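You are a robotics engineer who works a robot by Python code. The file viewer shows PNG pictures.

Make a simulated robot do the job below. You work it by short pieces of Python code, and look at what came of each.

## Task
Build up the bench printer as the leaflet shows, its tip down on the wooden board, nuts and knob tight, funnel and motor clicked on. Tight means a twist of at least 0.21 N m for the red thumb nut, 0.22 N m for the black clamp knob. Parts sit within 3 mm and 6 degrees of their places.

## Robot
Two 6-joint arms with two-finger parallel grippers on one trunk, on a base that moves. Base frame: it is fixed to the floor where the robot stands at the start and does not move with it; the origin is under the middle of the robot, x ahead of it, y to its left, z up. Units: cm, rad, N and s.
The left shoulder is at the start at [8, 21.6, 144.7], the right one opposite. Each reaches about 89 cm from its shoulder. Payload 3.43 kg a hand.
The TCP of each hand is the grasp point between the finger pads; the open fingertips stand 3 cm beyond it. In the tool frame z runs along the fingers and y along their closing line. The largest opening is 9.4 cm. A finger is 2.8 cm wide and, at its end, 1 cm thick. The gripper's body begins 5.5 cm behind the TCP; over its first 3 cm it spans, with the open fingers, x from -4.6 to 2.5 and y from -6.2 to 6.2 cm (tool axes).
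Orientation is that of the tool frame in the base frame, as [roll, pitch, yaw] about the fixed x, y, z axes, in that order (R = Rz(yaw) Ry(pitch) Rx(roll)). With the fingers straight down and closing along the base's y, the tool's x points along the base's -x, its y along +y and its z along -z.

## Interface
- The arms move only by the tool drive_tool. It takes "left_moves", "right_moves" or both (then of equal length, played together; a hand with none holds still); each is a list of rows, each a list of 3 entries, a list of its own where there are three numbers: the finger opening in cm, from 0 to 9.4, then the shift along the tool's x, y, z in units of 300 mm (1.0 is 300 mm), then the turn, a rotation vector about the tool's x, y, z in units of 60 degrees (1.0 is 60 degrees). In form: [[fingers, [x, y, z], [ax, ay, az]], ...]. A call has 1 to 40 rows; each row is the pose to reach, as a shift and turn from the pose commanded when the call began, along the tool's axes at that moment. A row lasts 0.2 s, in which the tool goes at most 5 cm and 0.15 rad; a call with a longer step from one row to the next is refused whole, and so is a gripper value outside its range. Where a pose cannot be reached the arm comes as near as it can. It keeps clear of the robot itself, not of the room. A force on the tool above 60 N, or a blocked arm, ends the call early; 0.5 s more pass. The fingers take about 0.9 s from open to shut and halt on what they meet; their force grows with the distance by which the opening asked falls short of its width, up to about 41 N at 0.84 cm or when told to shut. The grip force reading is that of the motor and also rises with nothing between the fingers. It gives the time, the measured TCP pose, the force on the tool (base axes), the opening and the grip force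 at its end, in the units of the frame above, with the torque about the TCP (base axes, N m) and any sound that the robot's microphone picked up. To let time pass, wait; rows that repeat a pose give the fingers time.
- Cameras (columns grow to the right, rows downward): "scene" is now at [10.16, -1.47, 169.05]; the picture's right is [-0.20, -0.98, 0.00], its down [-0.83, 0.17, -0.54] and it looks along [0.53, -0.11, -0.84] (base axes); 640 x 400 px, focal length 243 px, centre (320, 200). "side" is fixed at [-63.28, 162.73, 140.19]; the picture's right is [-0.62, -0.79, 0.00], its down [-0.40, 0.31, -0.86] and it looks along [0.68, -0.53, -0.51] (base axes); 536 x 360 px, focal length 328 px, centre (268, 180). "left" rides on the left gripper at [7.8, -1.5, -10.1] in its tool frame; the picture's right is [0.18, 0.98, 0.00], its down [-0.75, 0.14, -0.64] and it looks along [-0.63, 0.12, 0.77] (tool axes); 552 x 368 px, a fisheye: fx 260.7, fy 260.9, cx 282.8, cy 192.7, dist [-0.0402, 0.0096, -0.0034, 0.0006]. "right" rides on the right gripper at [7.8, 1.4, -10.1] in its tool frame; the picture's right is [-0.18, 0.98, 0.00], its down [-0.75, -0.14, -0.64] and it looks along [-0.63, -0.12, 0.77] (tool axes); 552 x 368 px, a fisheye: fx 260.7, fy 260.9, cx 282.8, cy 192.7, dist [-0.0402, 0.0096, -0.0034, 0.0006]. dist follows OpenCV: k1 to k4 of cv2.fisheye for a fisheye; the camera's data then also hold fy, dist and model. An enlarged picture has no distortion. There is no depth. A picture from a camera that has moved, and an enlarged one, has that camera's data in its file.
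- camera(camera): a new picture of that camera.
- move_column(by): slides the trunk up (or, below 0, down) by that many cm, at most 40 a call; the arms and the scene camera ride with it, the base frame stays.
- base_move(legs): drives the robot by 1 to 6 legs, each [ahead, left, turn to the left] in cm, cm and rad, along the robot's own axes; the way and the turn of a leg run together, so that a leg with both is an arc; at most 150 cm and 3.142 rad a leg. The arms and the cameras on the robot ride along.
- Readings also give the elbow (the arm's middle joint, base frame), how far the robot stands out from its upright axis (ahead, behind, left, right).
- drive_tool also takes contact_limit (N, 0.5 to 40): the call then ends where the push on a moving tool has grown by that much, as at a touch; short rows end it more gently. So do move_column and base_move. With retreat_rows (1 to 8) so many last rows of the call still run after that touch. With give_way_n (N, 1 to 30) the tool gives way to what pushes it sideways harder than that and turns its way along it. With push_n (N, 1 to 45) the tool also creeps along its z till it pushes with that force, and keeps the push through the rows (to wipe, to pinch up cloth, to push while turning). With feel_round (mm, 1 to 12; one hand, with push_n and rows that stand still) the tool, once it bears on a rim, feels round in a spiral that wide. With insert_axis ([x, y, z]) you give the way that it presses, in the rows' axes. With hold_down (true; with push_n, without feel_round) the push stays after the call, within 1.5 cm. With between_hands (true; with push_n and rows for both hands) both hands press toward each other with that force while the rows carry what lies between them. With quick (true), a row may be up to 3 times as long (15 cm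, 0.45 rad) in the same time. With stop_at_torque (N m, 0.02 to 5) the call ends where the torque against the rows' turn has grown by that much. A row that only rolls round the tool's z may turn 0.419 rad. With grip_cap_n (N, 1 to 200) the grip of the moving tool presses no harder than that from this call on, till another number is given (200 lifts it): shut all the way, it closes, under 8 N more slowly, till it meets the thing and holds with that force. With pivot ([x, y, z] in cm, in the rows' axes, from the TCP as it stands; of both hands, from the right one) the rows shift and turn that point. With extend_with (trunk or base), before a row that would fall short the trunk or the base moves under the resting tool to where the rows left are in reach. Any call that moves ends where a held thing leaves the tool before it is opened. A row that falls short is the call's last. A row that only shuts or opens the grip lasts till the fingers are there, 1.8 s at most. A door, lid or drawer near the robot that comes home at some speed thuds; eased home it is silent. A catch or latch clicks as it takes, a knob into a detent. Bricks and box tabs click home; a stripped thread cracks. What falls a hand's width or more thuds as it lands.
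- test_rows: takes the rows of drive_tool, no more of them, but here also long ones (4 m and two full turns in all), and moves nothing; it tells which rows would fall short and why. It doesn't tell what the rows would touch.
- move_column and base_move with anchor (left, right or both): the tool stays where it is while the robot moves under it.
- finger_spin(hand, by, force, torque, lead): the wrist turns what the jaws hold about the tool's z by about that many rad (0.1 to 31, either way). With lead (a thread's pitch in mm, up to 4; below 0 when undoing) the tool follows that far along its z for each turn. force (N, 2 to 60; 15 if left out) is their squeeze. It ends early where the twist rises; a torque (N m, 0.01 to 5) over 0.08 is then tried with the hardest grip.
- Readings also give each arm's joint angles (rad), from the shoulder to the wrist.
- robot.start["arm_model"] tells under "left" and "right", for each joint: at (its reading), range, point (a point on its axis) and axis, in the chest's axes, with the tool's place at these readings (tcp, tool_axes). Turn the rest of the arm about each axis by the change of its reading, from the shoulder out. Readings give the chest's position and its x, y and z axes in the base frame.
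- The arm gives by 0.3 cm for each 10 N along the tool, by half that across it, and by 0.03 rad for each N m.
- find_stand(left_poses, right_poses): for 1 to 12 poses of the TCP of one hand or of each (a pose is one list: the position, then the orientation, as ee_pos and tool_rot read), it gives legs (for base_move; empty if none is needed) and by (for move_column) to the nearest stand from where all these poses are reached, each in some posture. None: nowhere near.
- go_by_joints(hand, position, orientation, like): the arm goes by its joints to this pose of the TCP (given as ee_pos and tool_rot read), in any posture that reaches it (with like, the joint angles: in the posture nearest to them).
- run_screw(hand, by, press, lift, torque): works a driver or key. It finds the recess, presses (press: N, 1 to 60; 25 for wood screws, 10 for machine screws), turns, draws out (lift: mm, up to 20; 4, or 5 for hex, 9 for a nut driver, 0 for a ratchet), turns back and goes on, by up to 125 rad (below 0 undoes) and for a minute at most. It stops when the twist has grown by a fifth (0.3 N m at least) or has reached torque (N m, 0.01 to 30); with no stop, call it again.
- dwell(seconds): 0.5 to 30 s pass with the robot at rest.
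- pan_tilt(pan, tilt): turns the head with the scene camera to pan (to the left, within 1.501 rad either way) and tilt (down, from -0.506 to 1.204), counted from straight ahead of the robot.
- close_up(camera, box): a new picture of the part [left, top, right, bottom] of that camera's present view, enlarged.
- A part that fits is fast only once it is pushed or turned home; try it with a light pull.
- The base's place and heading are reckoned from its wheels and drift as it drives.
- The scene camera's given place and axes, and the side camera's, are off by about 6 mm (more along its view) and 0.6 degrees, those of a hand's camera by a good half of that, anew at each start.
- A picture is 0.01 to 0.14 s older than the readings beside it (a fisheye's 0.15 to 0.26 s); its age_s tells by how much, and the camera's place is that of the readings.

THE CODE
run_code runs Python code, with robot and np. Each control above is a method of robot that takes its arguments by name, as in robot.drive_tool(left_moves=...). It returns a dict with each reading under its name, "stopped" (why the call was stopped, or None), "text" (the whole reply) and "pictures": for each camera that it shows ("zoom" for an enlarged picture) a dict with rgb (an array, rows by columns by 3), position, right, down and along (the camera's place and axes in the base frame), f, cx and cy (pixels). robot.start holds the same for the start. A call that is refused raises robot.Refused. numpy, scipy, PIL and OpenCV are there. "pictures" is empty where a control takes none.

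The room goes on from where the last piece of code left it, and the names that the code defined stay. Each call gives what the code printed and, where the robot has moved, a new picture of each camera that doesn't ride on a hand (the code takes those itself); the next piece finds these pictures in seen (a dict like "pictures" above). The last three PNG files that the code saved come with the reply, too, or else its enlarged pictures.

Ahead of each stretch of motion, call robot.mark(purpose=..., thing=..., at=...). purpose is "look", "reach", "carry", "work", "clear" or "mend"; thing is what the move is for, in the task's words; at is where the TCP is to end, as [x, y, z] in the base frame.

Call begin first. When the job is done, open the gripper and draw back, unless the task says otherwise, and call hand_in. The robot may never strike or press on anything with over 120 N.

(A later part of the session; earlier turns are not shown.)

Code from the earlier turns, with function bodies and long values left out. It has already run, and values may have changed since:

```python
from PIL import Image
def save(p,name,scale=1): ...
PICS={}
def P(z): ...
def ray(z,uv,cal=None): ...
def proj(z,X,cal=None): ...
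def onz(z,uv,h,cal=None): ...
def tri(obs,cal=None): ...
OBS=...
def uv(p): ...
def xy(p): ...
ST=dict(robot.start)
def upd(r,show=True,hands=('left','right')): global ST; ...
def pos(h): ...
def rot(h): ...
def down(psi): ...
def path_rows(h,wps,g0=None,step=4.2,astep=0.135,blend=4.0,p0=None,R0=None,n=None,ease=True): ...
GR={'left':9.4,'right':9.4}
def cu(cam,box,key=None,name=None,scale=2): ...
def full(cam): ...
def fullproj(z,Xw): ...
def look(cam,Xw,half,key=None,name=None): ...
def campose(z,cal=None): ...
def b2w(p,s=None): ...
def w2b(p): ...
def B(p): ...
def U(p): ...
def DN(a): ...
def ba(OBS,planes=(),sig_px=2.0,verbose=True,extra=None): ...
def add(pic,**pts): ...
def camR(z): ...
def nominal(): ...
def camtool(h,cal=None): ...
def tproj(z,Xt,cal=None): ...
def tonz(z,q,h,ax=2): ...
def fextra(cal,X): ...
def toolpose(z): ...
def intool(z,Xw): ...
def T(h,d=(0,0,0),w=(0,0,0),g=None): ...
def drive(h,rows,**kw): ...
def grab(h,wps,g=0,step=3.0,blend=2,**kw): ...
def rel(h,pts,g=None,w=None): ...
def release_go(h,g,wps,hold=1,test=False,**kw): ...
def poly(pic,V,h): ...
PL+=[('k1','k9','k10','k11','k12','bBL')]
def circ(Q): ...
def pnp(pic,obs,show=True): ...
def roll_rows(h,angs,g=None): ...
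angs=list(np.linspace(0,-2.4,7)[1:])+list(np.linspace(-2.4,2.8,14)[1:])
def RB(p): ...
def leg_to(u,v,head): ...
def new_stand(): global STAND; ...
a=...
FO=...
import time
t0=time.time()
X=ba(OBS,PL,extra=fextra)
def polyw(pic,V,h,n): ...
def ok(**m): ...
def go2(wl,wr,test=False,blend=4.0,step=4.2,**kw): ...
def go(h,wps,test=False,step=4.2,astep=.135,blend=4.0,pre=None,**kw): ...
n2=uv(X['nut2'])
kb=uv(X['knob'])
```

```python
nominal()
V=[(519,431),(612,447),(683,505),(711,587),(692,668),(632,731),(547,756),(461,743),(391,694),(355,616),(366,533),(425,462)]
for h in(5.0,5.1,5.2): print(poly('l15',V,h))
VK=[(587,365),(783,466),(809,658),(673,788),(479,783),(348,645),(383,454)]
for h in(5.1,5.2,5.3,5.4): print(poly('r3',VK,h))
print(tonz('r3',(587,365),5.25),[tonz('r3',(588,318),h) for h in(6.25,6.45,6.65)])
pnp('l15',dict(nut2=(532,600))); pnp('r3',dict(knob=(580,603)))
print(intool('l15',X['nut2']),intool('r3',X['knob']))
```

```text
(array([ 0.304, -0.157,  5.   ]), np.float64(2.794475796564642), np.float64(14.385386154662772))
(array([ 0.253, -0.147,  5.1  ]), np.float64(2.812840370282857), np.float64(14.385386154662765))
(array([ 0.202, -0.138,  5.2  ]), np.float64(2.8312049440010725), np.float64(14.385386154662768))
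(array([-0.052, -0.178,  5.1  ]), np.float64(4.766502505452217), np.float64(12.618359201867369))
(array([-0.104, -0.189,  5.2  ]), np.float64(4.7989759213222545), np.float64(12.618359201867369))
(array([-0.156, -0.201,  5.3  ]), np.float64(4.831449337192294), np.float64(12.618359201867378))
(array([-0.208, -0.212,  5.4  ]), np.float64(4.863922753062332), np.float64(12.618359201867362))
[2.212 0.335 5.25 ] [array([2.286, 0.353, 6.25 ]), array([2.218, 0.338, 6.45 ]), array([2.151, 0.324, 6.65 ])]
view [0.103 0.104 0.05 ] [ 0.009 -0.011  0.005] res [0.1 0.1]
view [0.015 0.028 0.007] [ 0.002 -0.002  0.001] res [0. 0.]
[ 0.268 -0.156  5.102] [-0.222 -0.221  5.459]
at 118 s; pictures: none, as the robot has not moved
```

```python
a=rel('left',[(.2,-.1,1.7),(.28,-.15,3.3)])+rel('left',[(.28,-.15,3.3)],g=0)
b=rel('right',[(-.1,-.22,1.8),(-.14,-.32,3.5)])+rel('right',[(-.14,-.32,3.5)],g=0)
ok(left_moves=a,right_moves=b)
robot.mark(purpose='reach',thing='red thumb nut and black clamp knob',at=T('left',(.28,-.15,3.3))[0].tolist())
upd(robot.drive_tool(left_moves=a,right_moves=b)); GR.update(left=0,right=0)
assert 2.4<ST['left_gripper_width']<2.9 and 4.2<ST['right_gripper_width']<4.8
robot.mark(purpose='carry',thing='red thumb nut and black clamp knob',at=B([51.1,-68.2,76.4]).tolist())
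upd(robot.move_column(by=12))
z=cu('left',[225,105,335,215],'l16','a.png')
z=cu('right',[215,95,355,235],'r4','b.png')
```

```text
clock: 120.6 | left_ee_pos: [95.64, -113.46, 73.49] | left_tool_rot: [3.139, 0.0, 2.903] | left_contact_force: [1.0, 0.3, -0.3] | left_ft_torque: [-0.01, 0.0, 0.01] | left_gripper_width: 2.53 | left_finger_force: 40.7 | right_ee_pos: [113.36, -126.56, 73.58] | right_tool_rot: [3.141, -0.006, -2.961] | right_contact_force: [0.2, 0.1, 1.4] | right_ft_torque: [-0.01, 0.06, -0.02] | right_gripper_width: 4.55 | right_finger_force: 40.3 | left joints allow a turn about the tool's z of: [3.142, -2.793] | right joints allow a turn about the tool's z of: [3.142, -2.793] | trunk travel left (down, up): [-56.3, 27.7] | robot x, y, heading: [39.95, -112.14, 0.306] | chest position: [39.93, -111.99, 123.23] | stops so far: 1
clock: 122.7 | left_ee_pos: [95.79, -113.36, 85.54] | left_tool_rot: [3.139, 0.0, 2.903] | left_contact_force: [-0.4, 0.0, -0.8] | left_ft_torque: [-0.02, -0.02, -0.01] | left_gripper_width: 2.53 | left_finger_force: 41.3 | right_ee_pos: [113.36, -126.59, 85.43] | right_tool_rot: [-3.141, -0.005, -2.961] | right_contact_force: [-0.1, 0.0, -0.4] | right_ft_torque: [0.01, -0.01, 0.02] | right_gripper_width: 4.55 | right_finger_force: 40.7 | trunk travel left (down, up): [-68.3, 15.7] | robot x, y, heading: [39.95, -112.14, 0.306] | chest position: [40.03, -112.06, 135.14] | stops so far: 1
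at 123 s; pictures: scene, side, a.png, b.png
```

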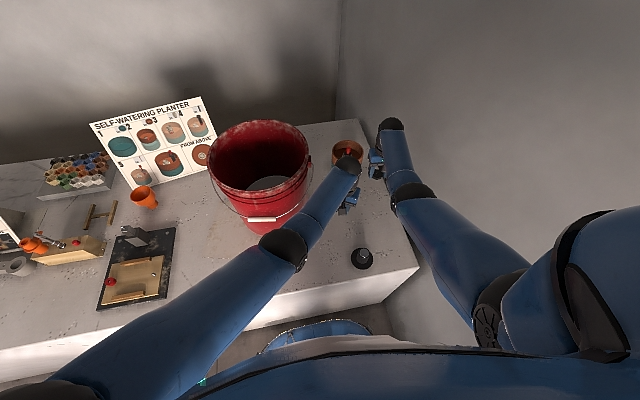

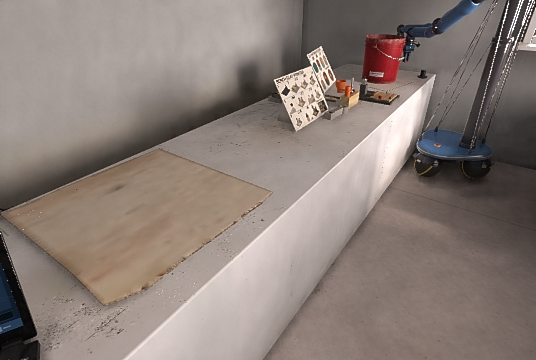

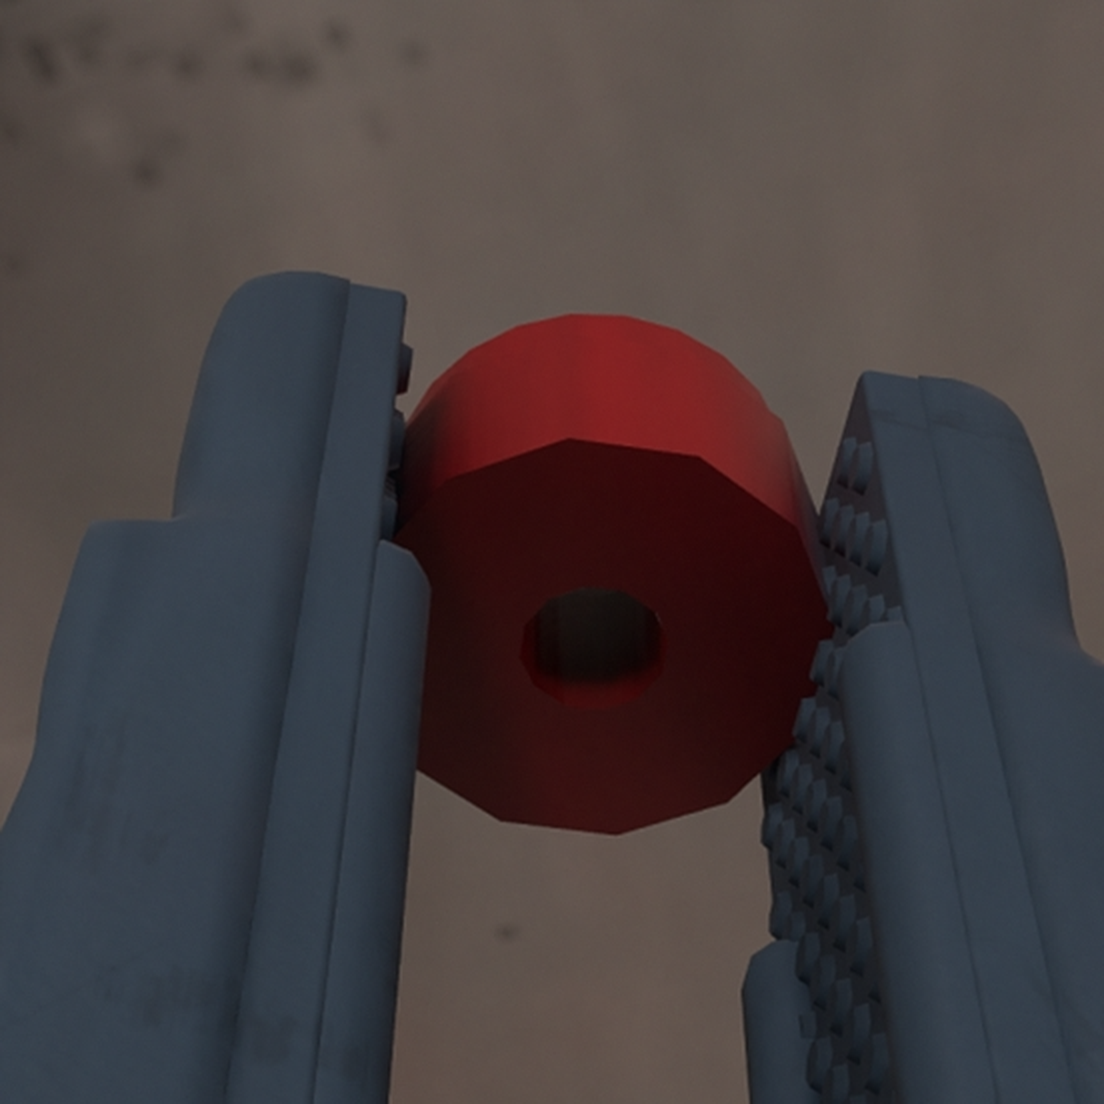

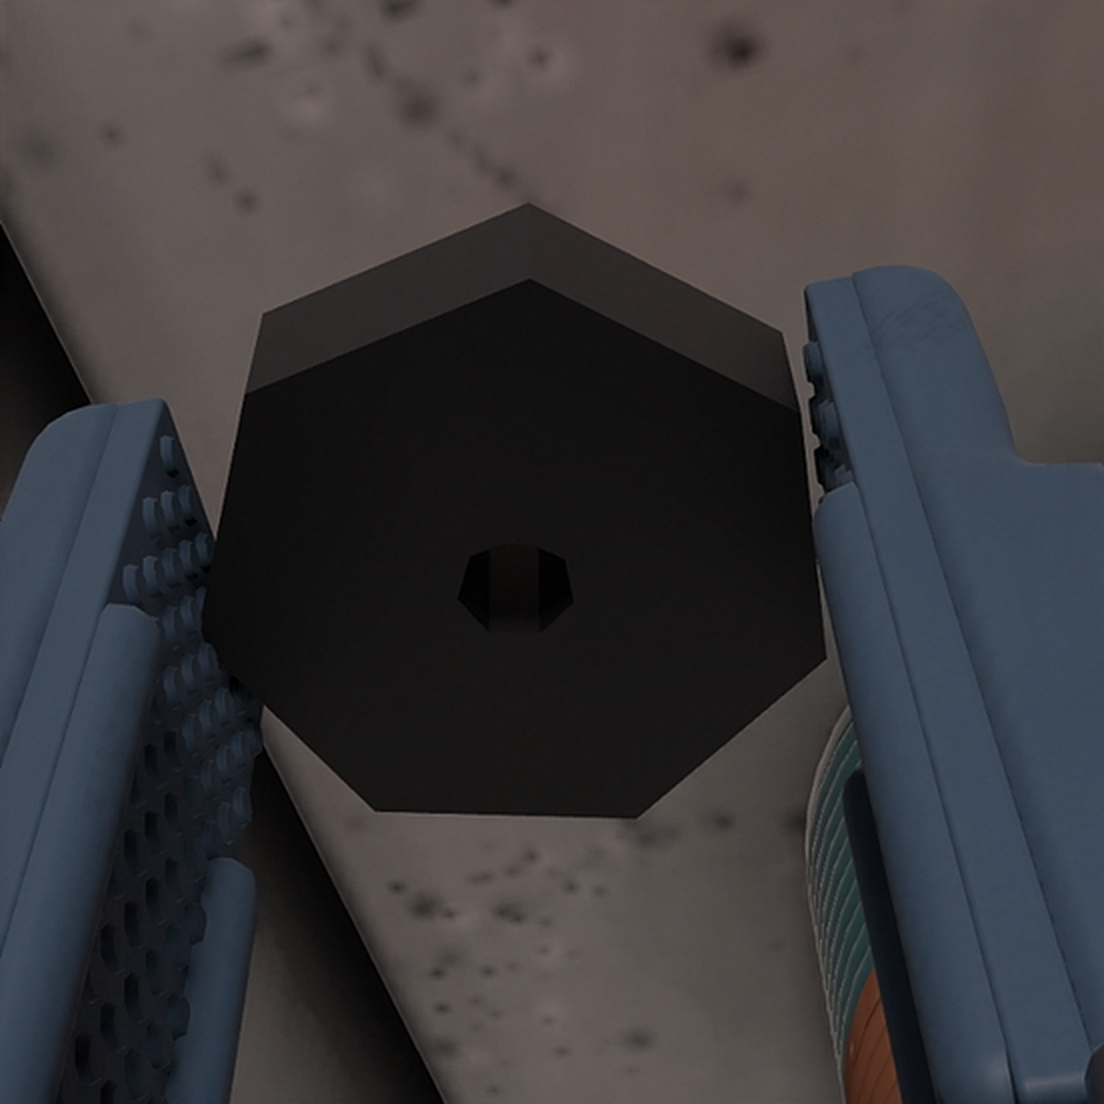

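```python
robot.mark(purpose='carry',thing='red thumb nut and black clamp knob',at=B([51.1,-68.2,76.4]).tolist())
go2([(B([47,-134,85]),None,None),(RB([39,-5,84]),None,None)],[(RB([43,-30,85.5]),None,None)],blend=6)
leg=leg_to(2.6,-48,0.0); print(leg)
upd(robot.base_move(legs=[leg])); new_stand()
print(U(np.r_[ST['robot x, y, heading'][:2],0]),U(pos('left')),U(pos('right')))
z=look('scene',xy([62,-50,73]),30,'s12','a.png')
z=cu('left',[110,40,450,250],'l17','b.png')
z=look('scene',xy([66,-20,73]),20,'s13','c.png')
```

```text
clock: 124.6 | left_ee_pos: [78.45, -105.33, 83.71] | left_tool_rot: [3.139, 0.0, 2.903] | left_contact_force: [-0.1, -0.2, -0.1] | left_ft_torque: [-0.01, -0.01, 0.02] | left_gripper_width: 2.53 | left_finger_force: 40.7 | right_ee_pos: [89.9, -127.77, 85.57] | right_tool_rot: [-3.141, -0.005, -2.961] | right_contact_force: [-0.6, 0.1, -0.4] | right_ft_torque: [0.02, 0.0, -0.02] | right_gripper_width: 4.55 | right_finger_force: 41.2 | left joints allow a turn about the tool's z of: [3.142, -2.793] | right joints allow a turn about the tool's z of: [2.967, -2.793] | trunk travel left (down, up): [-68.3, 15.7] | robot x, y, heading: [39.95, -112.14, 0.306] | chest position: [39.98, -112.06, 135.15] | stops so far: 1
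[-13.162127236160016, 71.13772622448606, -0.3121814788289136]
clock: 128.9 | left_ee_pos: [55.8, -50.62, 83.77] | left_tool_rot: [3.139, 0.002, 2.587] | left_contact_force: [0.5, -0.3, -0.4] | left_ft_torque: [-0.03, 0.0, -0.02] | left_gripper_width: 2.53 | left_finger_force: 40.5 | right_ee_pos: [59.72, -75.52, 85.7] | right_tool_rot: [-3.138, -0.004, 3.012] | right_contact_force: [-0.2, 0.5, -0.1] | right_ft_torque: [0.0, -0.01, -0.01] | right_gripper_width: 4.55 | right_finger_force: 41.3 | trunk travel left (down, up): [-68.2, 15.8] | robot x, y, heading: [16.3, -45.06, -0.011] | chest position: [16.9, -45.0, 134.97] | stops so far: 1
[  2.2   -48.941   0.008] [ 38.333 -65.84   83.778] [ 34.782 -90.795  85.707]
at 129 s; pictures: scene, side, a.png, b.png, c.png
```

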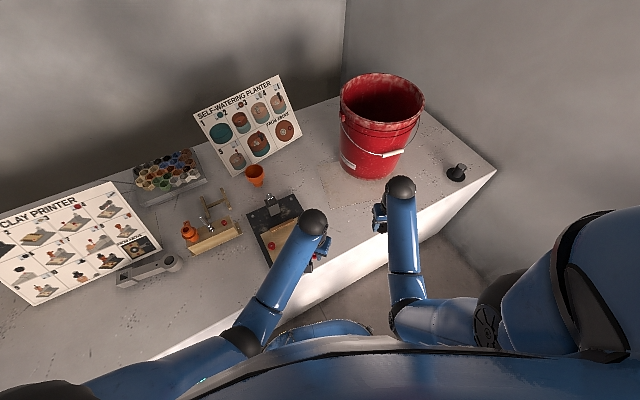

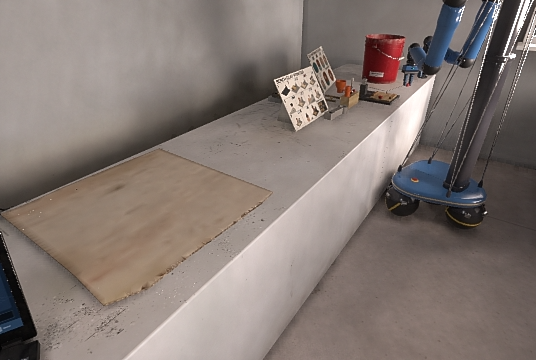

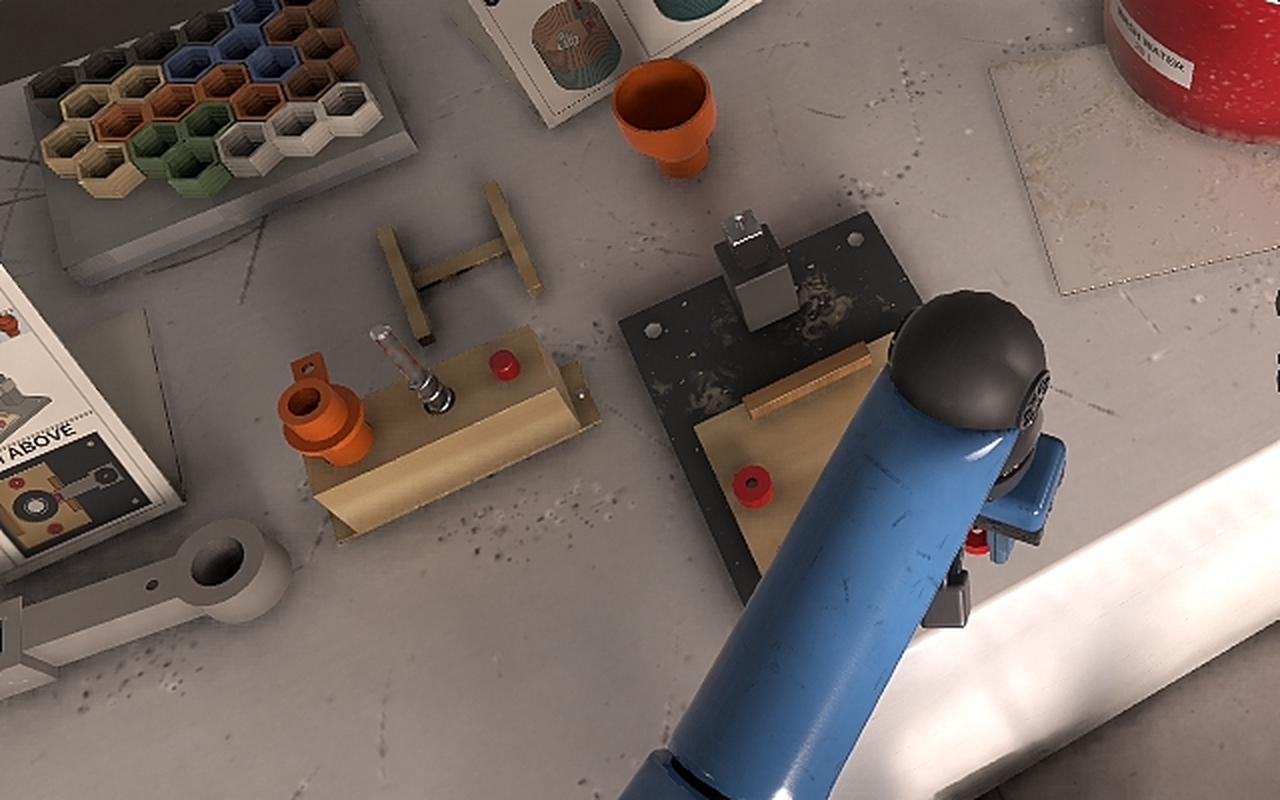

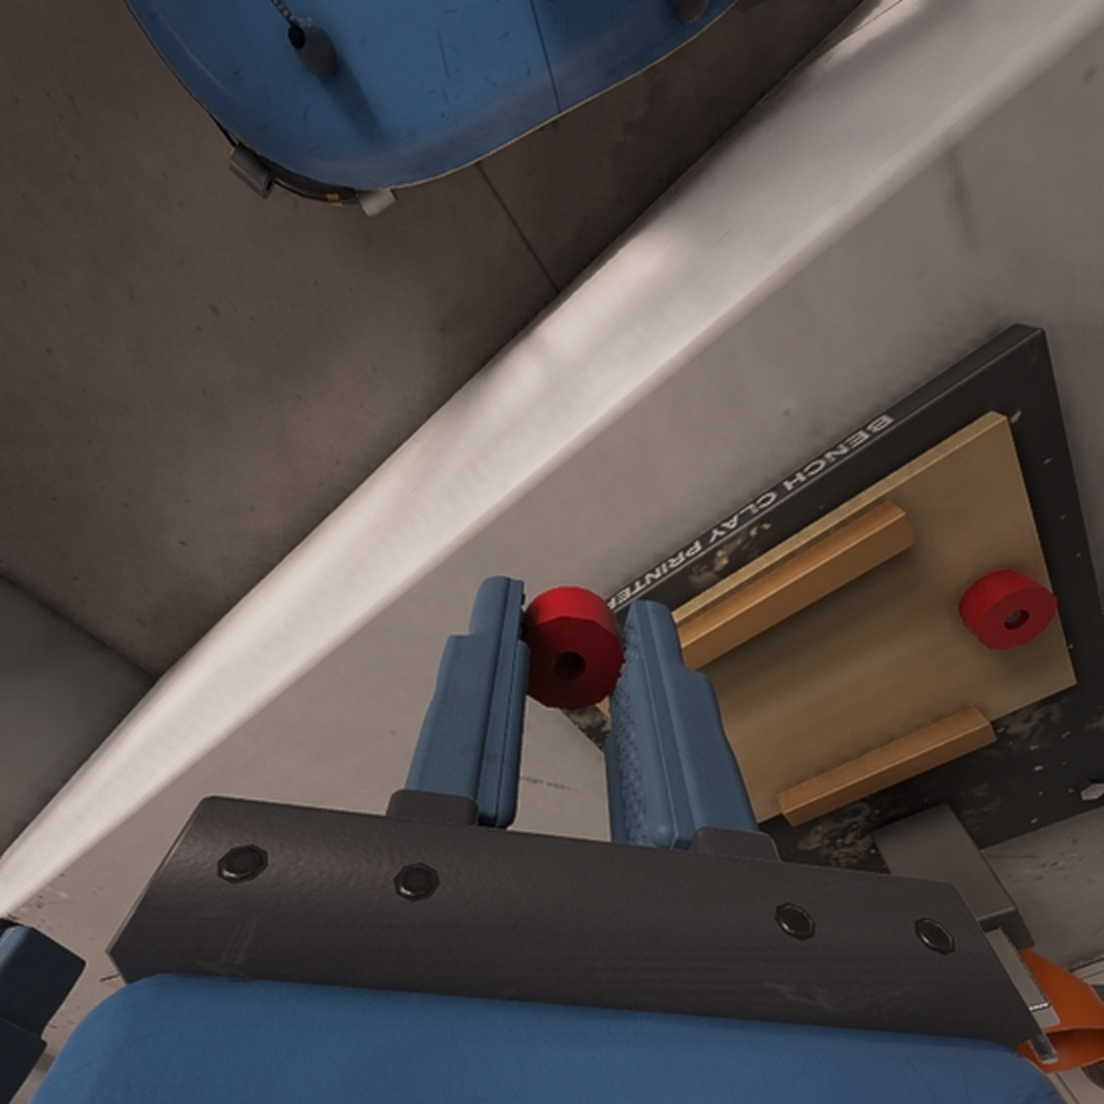

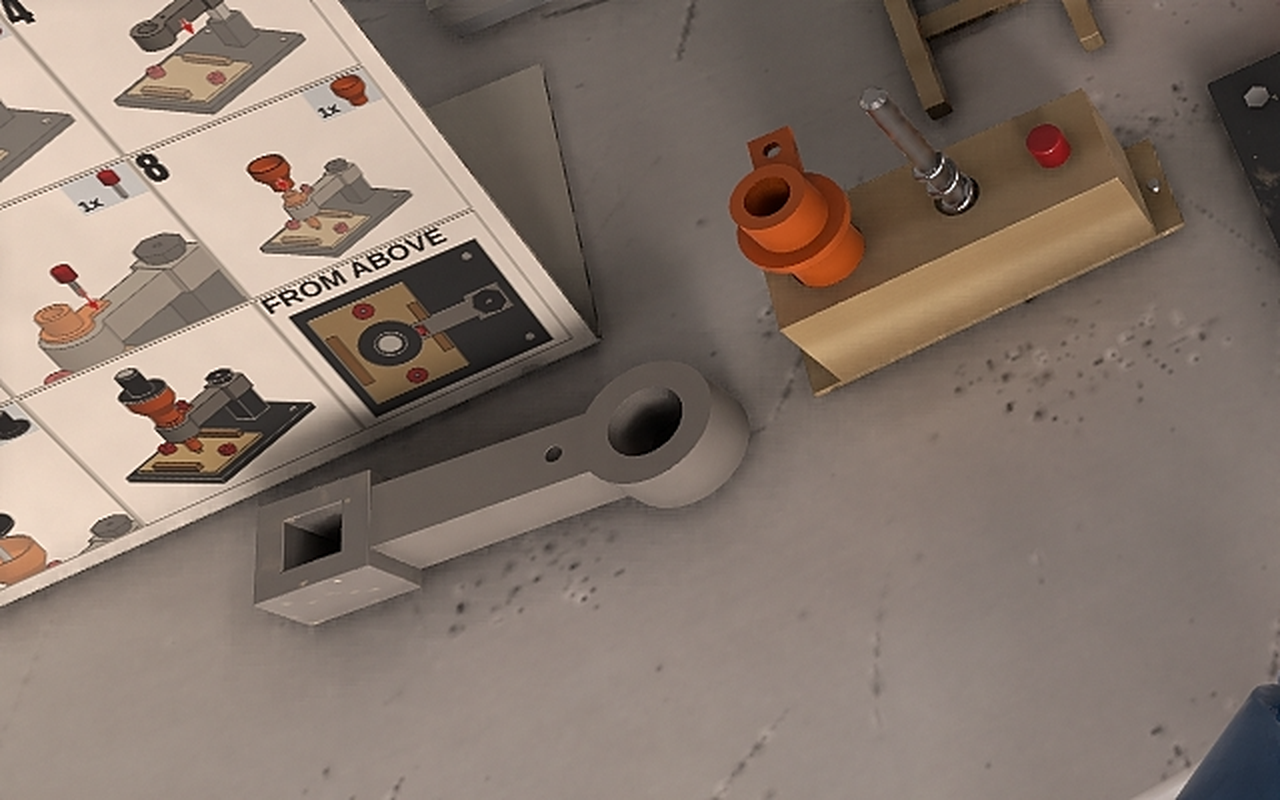

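```python
nominal()
add('s12',boltL=(652,330),boltR=(855,239),pstud=(739,220),mat=(1062,294),bBL=(619,320),bBR=(867,210))
add('s13',barrel=(767,197),ear=(771,151),auger=(873,97),pin=(1044,138),ring=(646,422),pinhole=(553,454),aC1=(254,606),aC2=(371,470),boltL=(1256,96))
add('l17',bFL=(1044,329),k10=(1047,461),k6=(1037,767))
X=ba(OBS,PL,extra=fextra)
sR=uv(X['studR'])
robot.mark(purpose='carry',thing='red thumb nut',at=B([sR[0],sR[1],76.4]).tolist())
go('left',[(B([sR[0],sR[1],81.0]),DN(-48),None)])
z=cu('left',[225,100,335,210],'l18','a.png')
z=cu('left',[170,20,480,250],'l18b','b.png')
```

```text
cost 58.4 421
scene [-0.2   -0.472  0.17 ] [-0.022  0.051  0.316] sd [0.138 0.193 0.122]
side [ 0.091 -0.307 -0.25 ] [-0.106 -0.086  0.326] sd [0.258 0.272 0.405]
left [-0.073 -0.15  -0.277] [-0.082 -0.045  0.073] sd [0.024 0.027 0.032]
right [ 0.101 -0.216  0.512] [-0.068  0.152  0.306] sd [0.032 0.03  0.029]
('st', 1) [ 0.306 -0.339 -0.001] [-0.001  0.002  0.05 ] sd [0.102 0.108 0.028]
('st', 2) [ 0.805 -0.777  0.003] [0.002 0.001 0.31 ] sd [0.176 0.202 0.03 ]
('st', 3) [ 0.009 -0.7    0.001] [ 0.001 -0.001  0.222] sd [0.143 0.177 0.029]
('v', 'scene', 128.9) [-0.03   0.052 -0.003] [0.024 0.022 0.005] sd [0.098 0.099 0.091]
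('v', 'left', 128.9) [ 0.03  -0.056  0.017] [-0.004 -0.013  0.001] sd [0.097 0.1   0.095]
  big pstud s12 [-1.961 -5.233]
clock: 130.4 | left_ee_pos: [69.1, -49.25, 80.98] | left_tool_rot: [3.138, 0.001, 2.604] | left_contact_force: [0.0, -0.3, -0.7] | left_ft_torque: [-0.03, 0.0, 0.01] | left_gripper_width: 2.53 | left_finger_force: 41.2 | left joints allow a turn about the tool's z of: [2.967, -2.967] | trunk travel left (down, up): [-68.2, 15.8] | robot x, y, heading: [17.13, -45.01, -0.004] | chest position: [16.88, -45.14, 135.05] | stops so far: 1
at 130 s; pictures: scene, side, a.png, b.png
```

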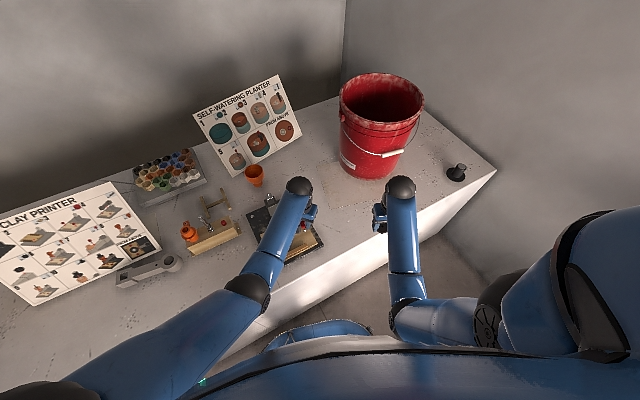

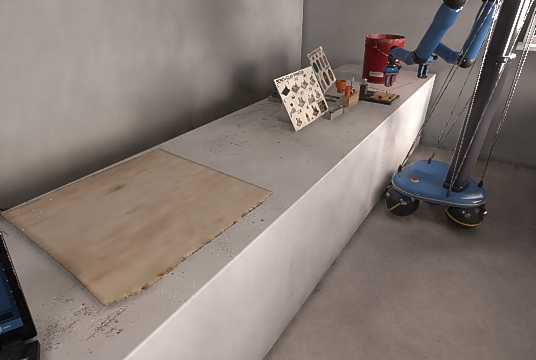

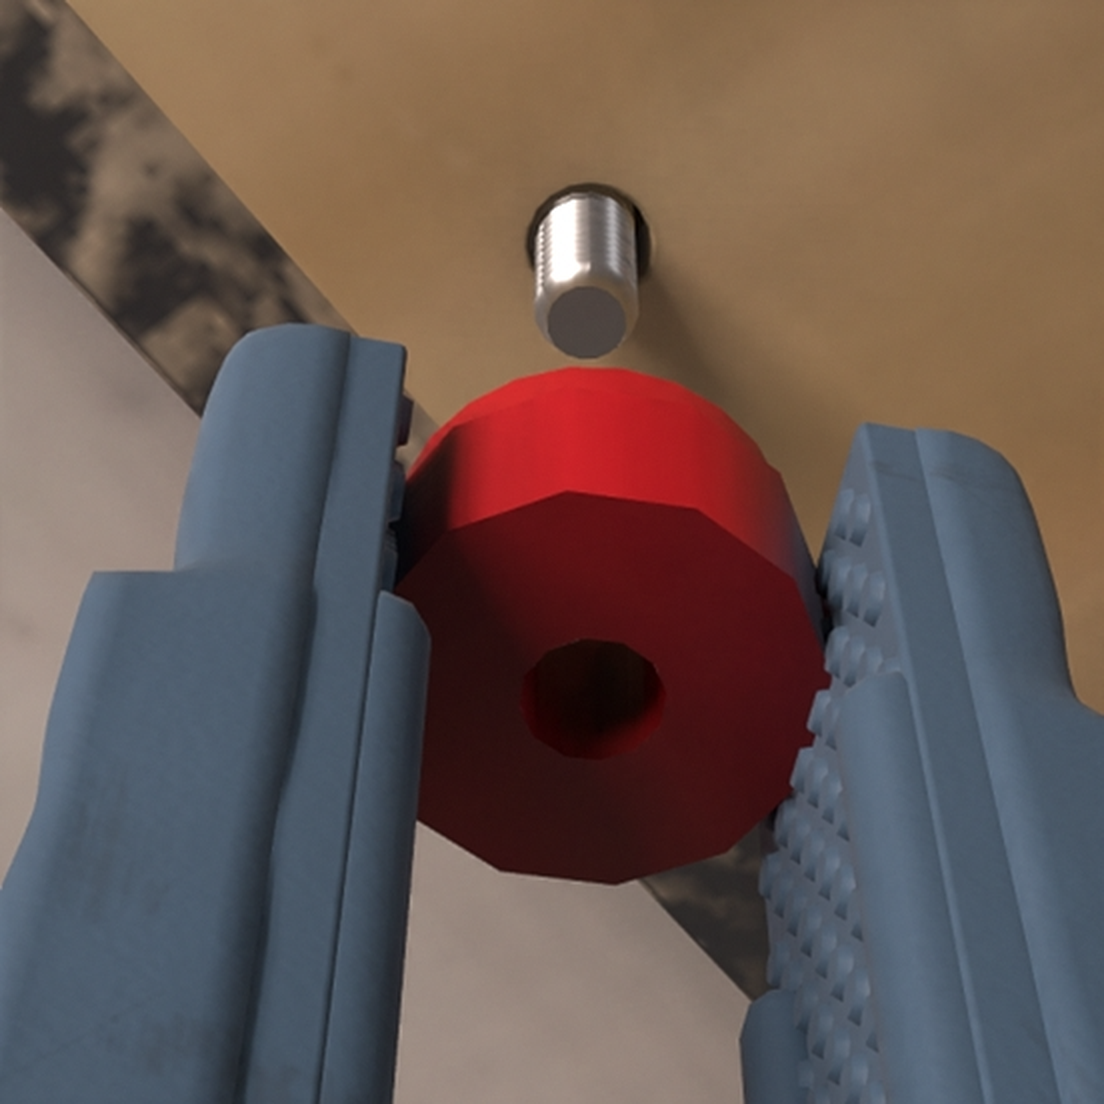

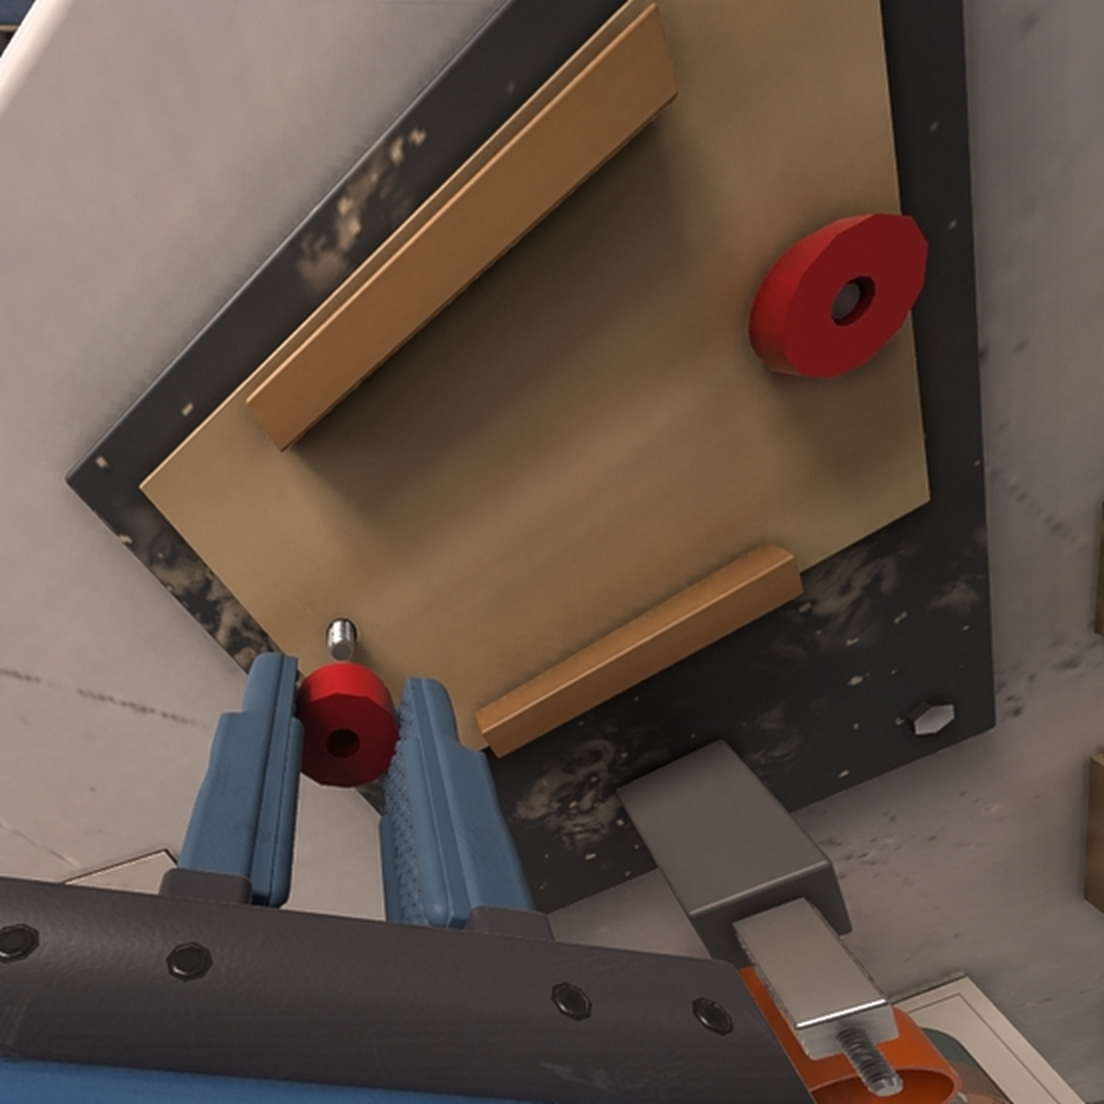

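```python
nominal(); OBS['pstud'].pop('s12')
add('l18',studR=(586,322)); add('l18b',bFR=(67,479),k3=(188,409),k6=(855,680),k11=(843,773),k5=(591,855),boltL=(933,718),bBL=(995,725),mat=(166,850),pstud=(887,1087))
X=ba(OBS,PL,extra=fextra,verbose=False)
s=intool('l18',X['studR']); s=tonz('l18',(586,322),s[2]); print(s,uv(X['studR']),uv(X['pstud']),toolpose('l18')[1].as_euler('xyz'))
V=[(444,530),(569,490),(698,508),(794,579),(726,850),(617,885),(498,871)]
c,D=circ([tonz('l18',q,1.72) for q in V]); print(c,D)
dx,dy=(s-c)[:2]; print(dx,dy); assert np.hypot(dx,dy)<.5
robot.mark(purpose='carry',thing='red thumb nut',at=T('left',(dx,dy,4.6))[0].tolist())
r=drive('left',rel('left',[(dx,dy,d) for d in (1.0,2.2,3.2,3.5,3.7,3.9,4.1,4.3,4.5,4.7,4.9)]),contact_limit=5)
z=cu('left',[170,20,480,250],'l19b','a.png')
z=look('side',X['studR'],8,'d12','b.png')
```

```text
[-0.239  0.006  7.087] [ 51.102 -68.178  73.839] [ 66.135 -61.252  83.956] [3.138 0.001 2.608]
[-0.024 -0.016  1.72 ] 2.819
-0.2146722979884733 0.02112605565736958
clock: 133.2 | left_ee_pos: [69.32, -49.48, 77.2] | left_tool_rot: [3.138, 0.001, 2.604] | left_contact_force: [0.1, -0.2, -1.0] | left_ft_torque: [0.02, 0.02, 0.0] | left_gripper_width: 2.51 | left_finger_force: 41.3 | left joints allow a turn about the tool's z of: [2.967, -2.967] | trunk travel left (down, up): [-68.2, 15.8] | robot x, y, heading: [17.13, -45.01, -0.004] | chest position: [16.84, -45.12, 135.05] | stops so far: 1 | stopped in row 8 (left hand): the force on the tool changed by as much as was asked; the commanded pose now lies on the row's line, as far along as the tool got
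at 133 s; pictures: scene, side, a.png, b.png
```

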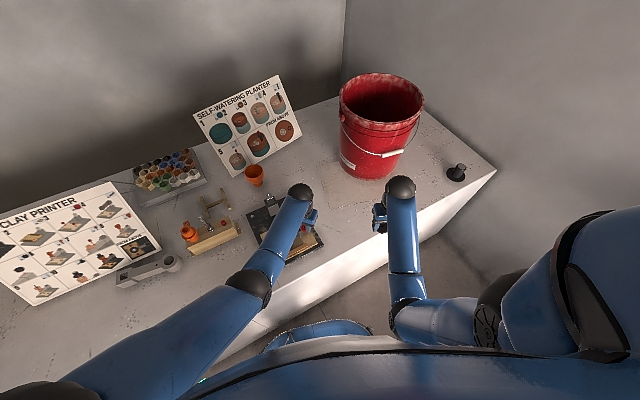

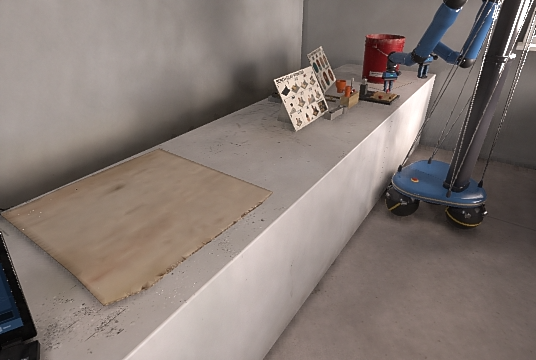

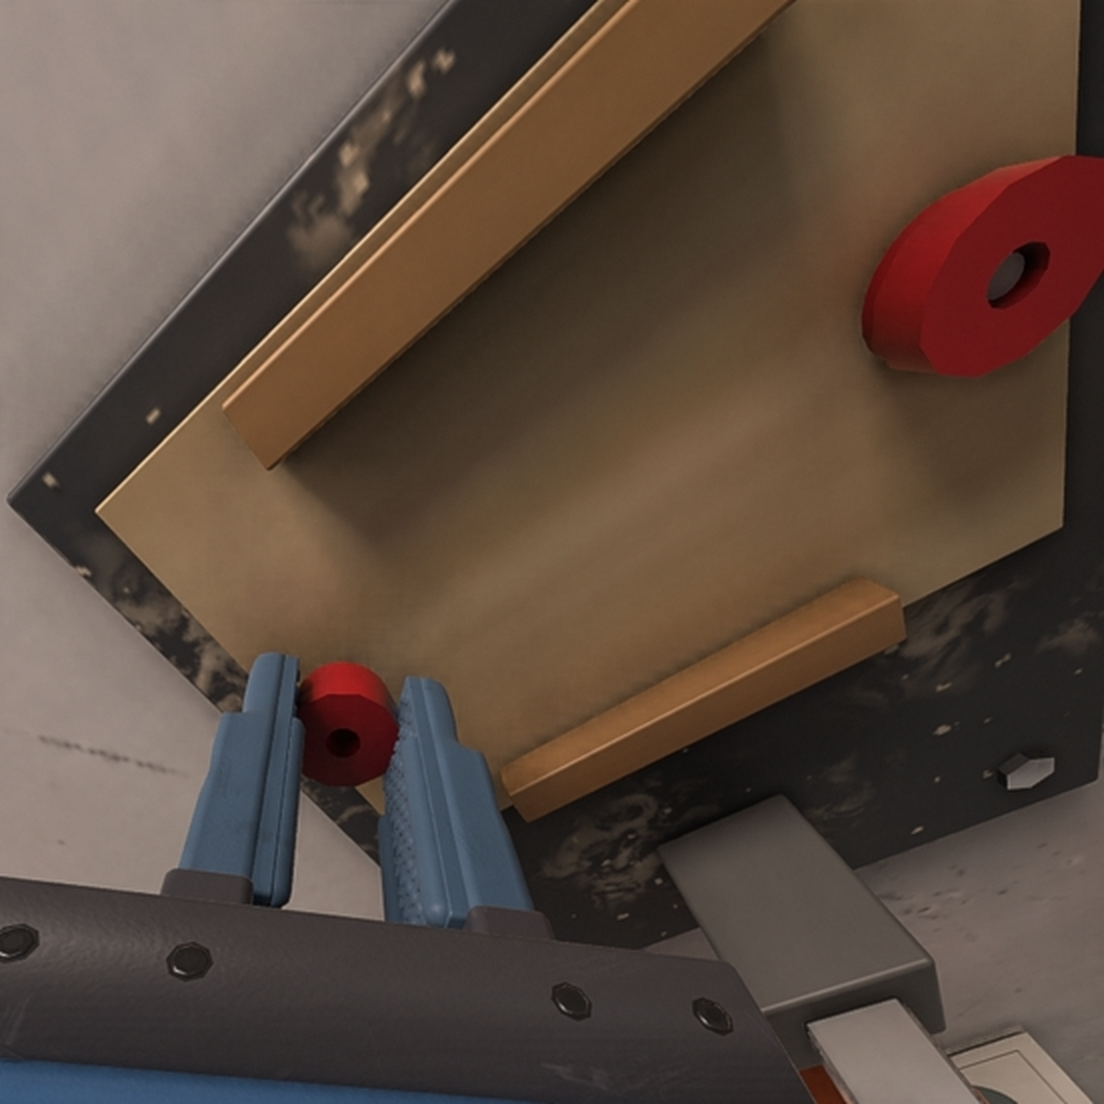

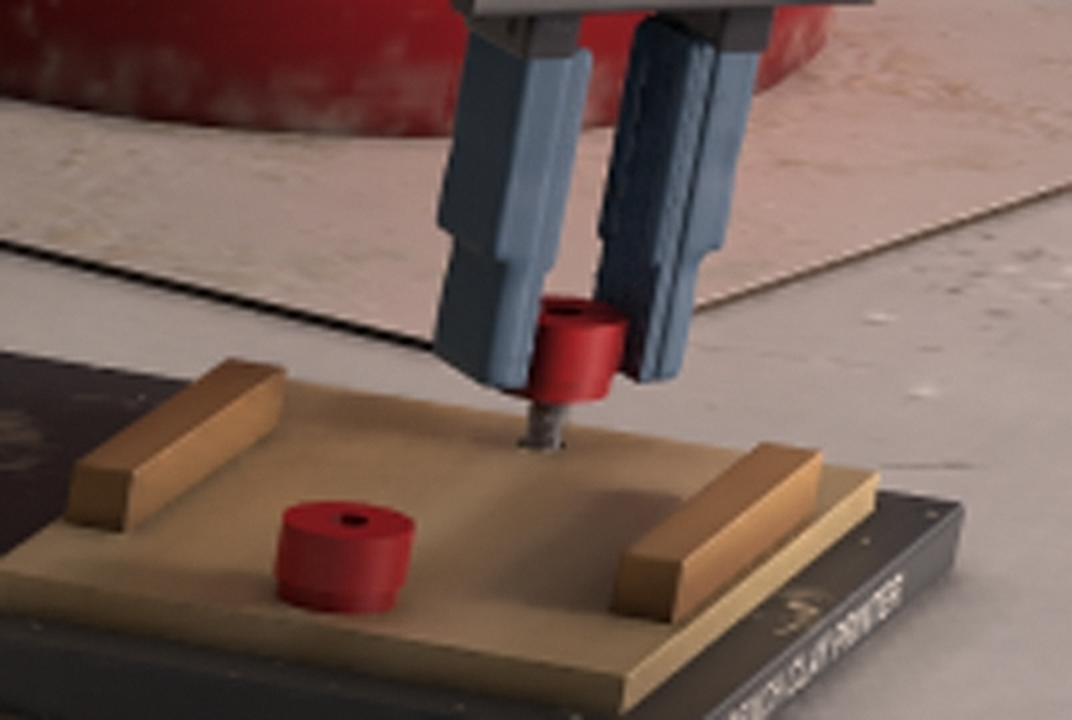

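```python
pnp('l19b',dict(bFR=(8,499),k3=(153,415),k6=(942,730),k11=(917,830),k5=(623,916),boltL=(1028,773),bBL=(1098,780)))
s=intool('l19b',X['studR']); print(s); assert np.linalg.norm((s-c)[:2])<.15
robot.mark(purpose='work',thing='red thumb nut',at=(pos('left')-[0,0,1.3]).tolist())
r=drive('left',roll_rows('left',angs),push_n=4)
z=cu('left',[225,105,335,215],'l20','a.png')
z=look('side',X['studR'],8,'d13','b.png')
```

```text
view [0.032 0.132 0.003] [0.01  0.016 0.076] res [-0.2  1.2  0.4 -0.  -0.4 -0.8 -0.8  0.  -1.  -0.9  2.7  0.5 -0.7 -0.7]
[ 0.101 -0.028  3.288]
clock: 138.5 | left_ee_pos: [69.31, -49.45, 76.15] | left_tool_rot: [3.141, 0.002, -0.196] | left_contact_force: [-1.1, 0.4, 2.6] | left_ft_torque: [0.01, 0.04, 0.02] | left_gripper_width: 2.48 | left_finger_force: 40.9 | left joints allow a turn about the tool's z of: [0.175, -5.76] | trunk travel left (down, up): [-68.2, 15.8] | robot x, y, heading: [17.13, -45.01, -0.004] | chest position: [16.82, -45.19, 135.11] | stops so far: 1
at 138 s; pictures: scene, side, a.png, b.png
```

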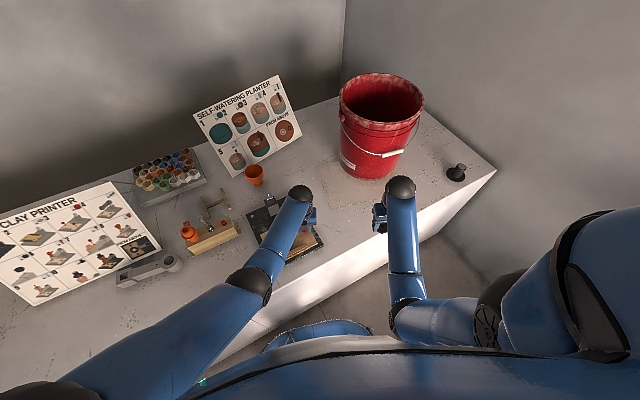

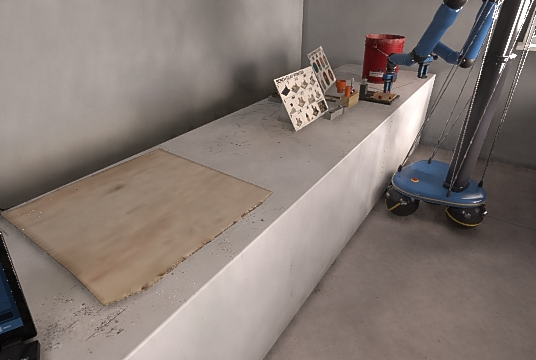

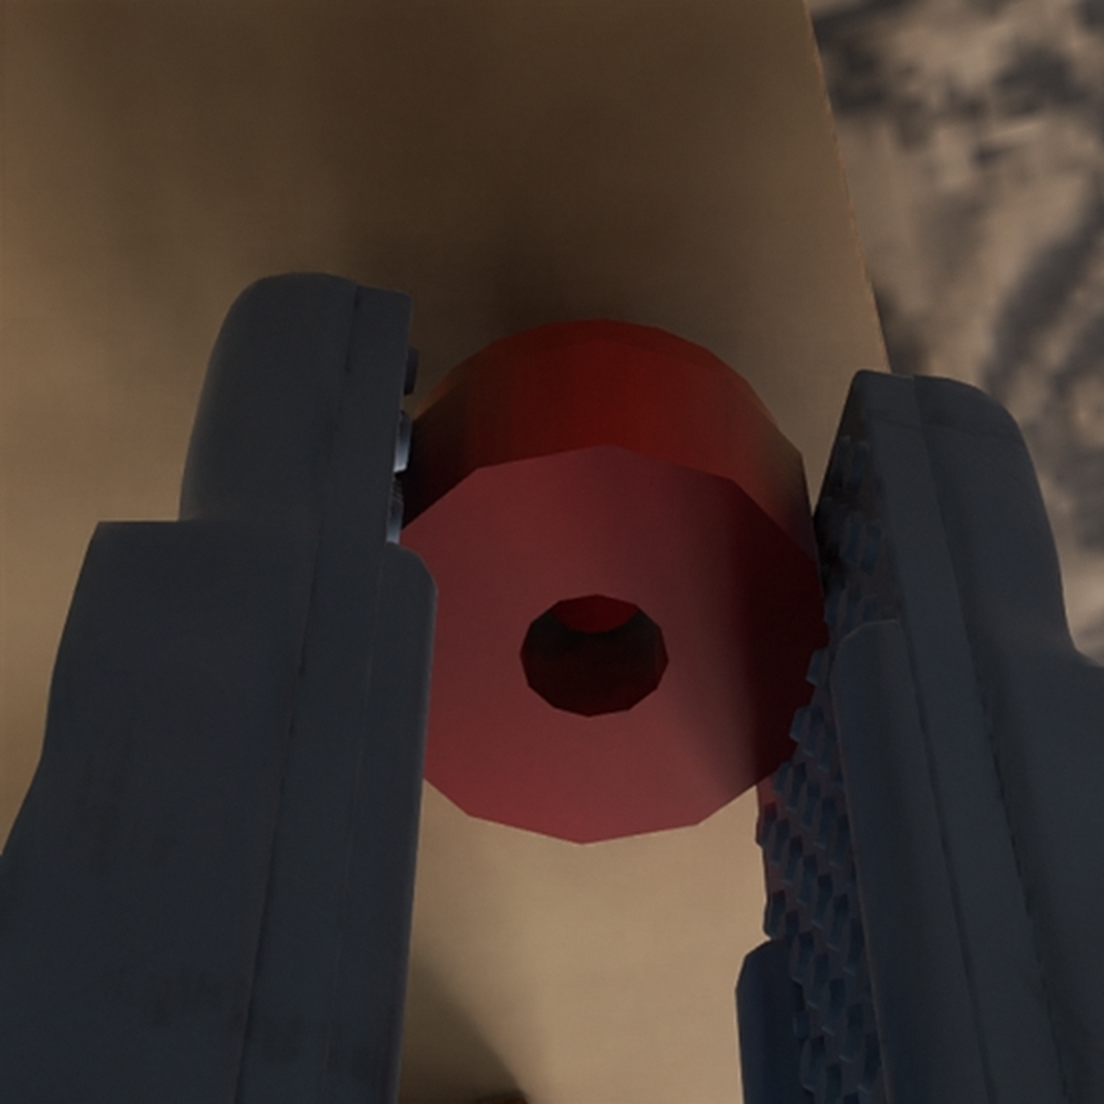

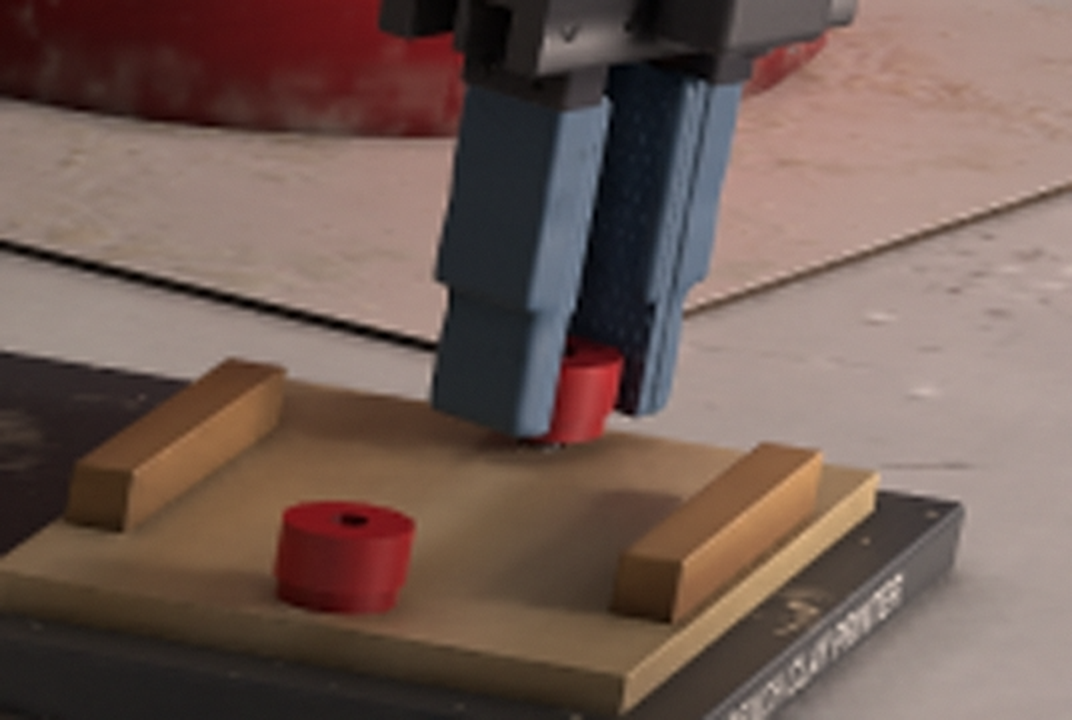

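```python
robot.mark(purpose='work',thing='red thumb nut',at=(pos('left')-[0,0,.4]).tolist())
r=upd(robot.finger_spin(hand='left',by=31,force=15,torque=0.33,lead=1.25),hands=('left',))
z=look('side',X['studR'],8,'d14','b.png')
z=cu('left',[225,105,335,215],'l21','a.png')
z=look('scene',X['pstud']-[0,0,3],5,'s14','c.png')
```

```text
clock: 203.2 | left_ee_pos: [69.19, -49.37, 75.61] | left_tool_rot: [3.137, 0.01, -2.684] | left_contact_force: [-0.5, -0.2, -0.5] | left_mean force: [-0.06, 0.28, 0.28] | left_ft_torque: [-0.01, 0.0, 0.0] | left_gripper_width: 3.98 | left_finger_force: 0.1 | trunk travel left (down, up): [-68.2, 15.8] | robot x, y, heading: [17.13, -45.01, -0.004] | chest position: [16.95, -45.28, 135.0] | stops so far: 1 | fingers rolled: 20.124 | strokes: 10 | stopped: the twist at the wrist rose to the torque asked for
at 203 s; pictures: scene, side, b.png, a.png, c.png
```

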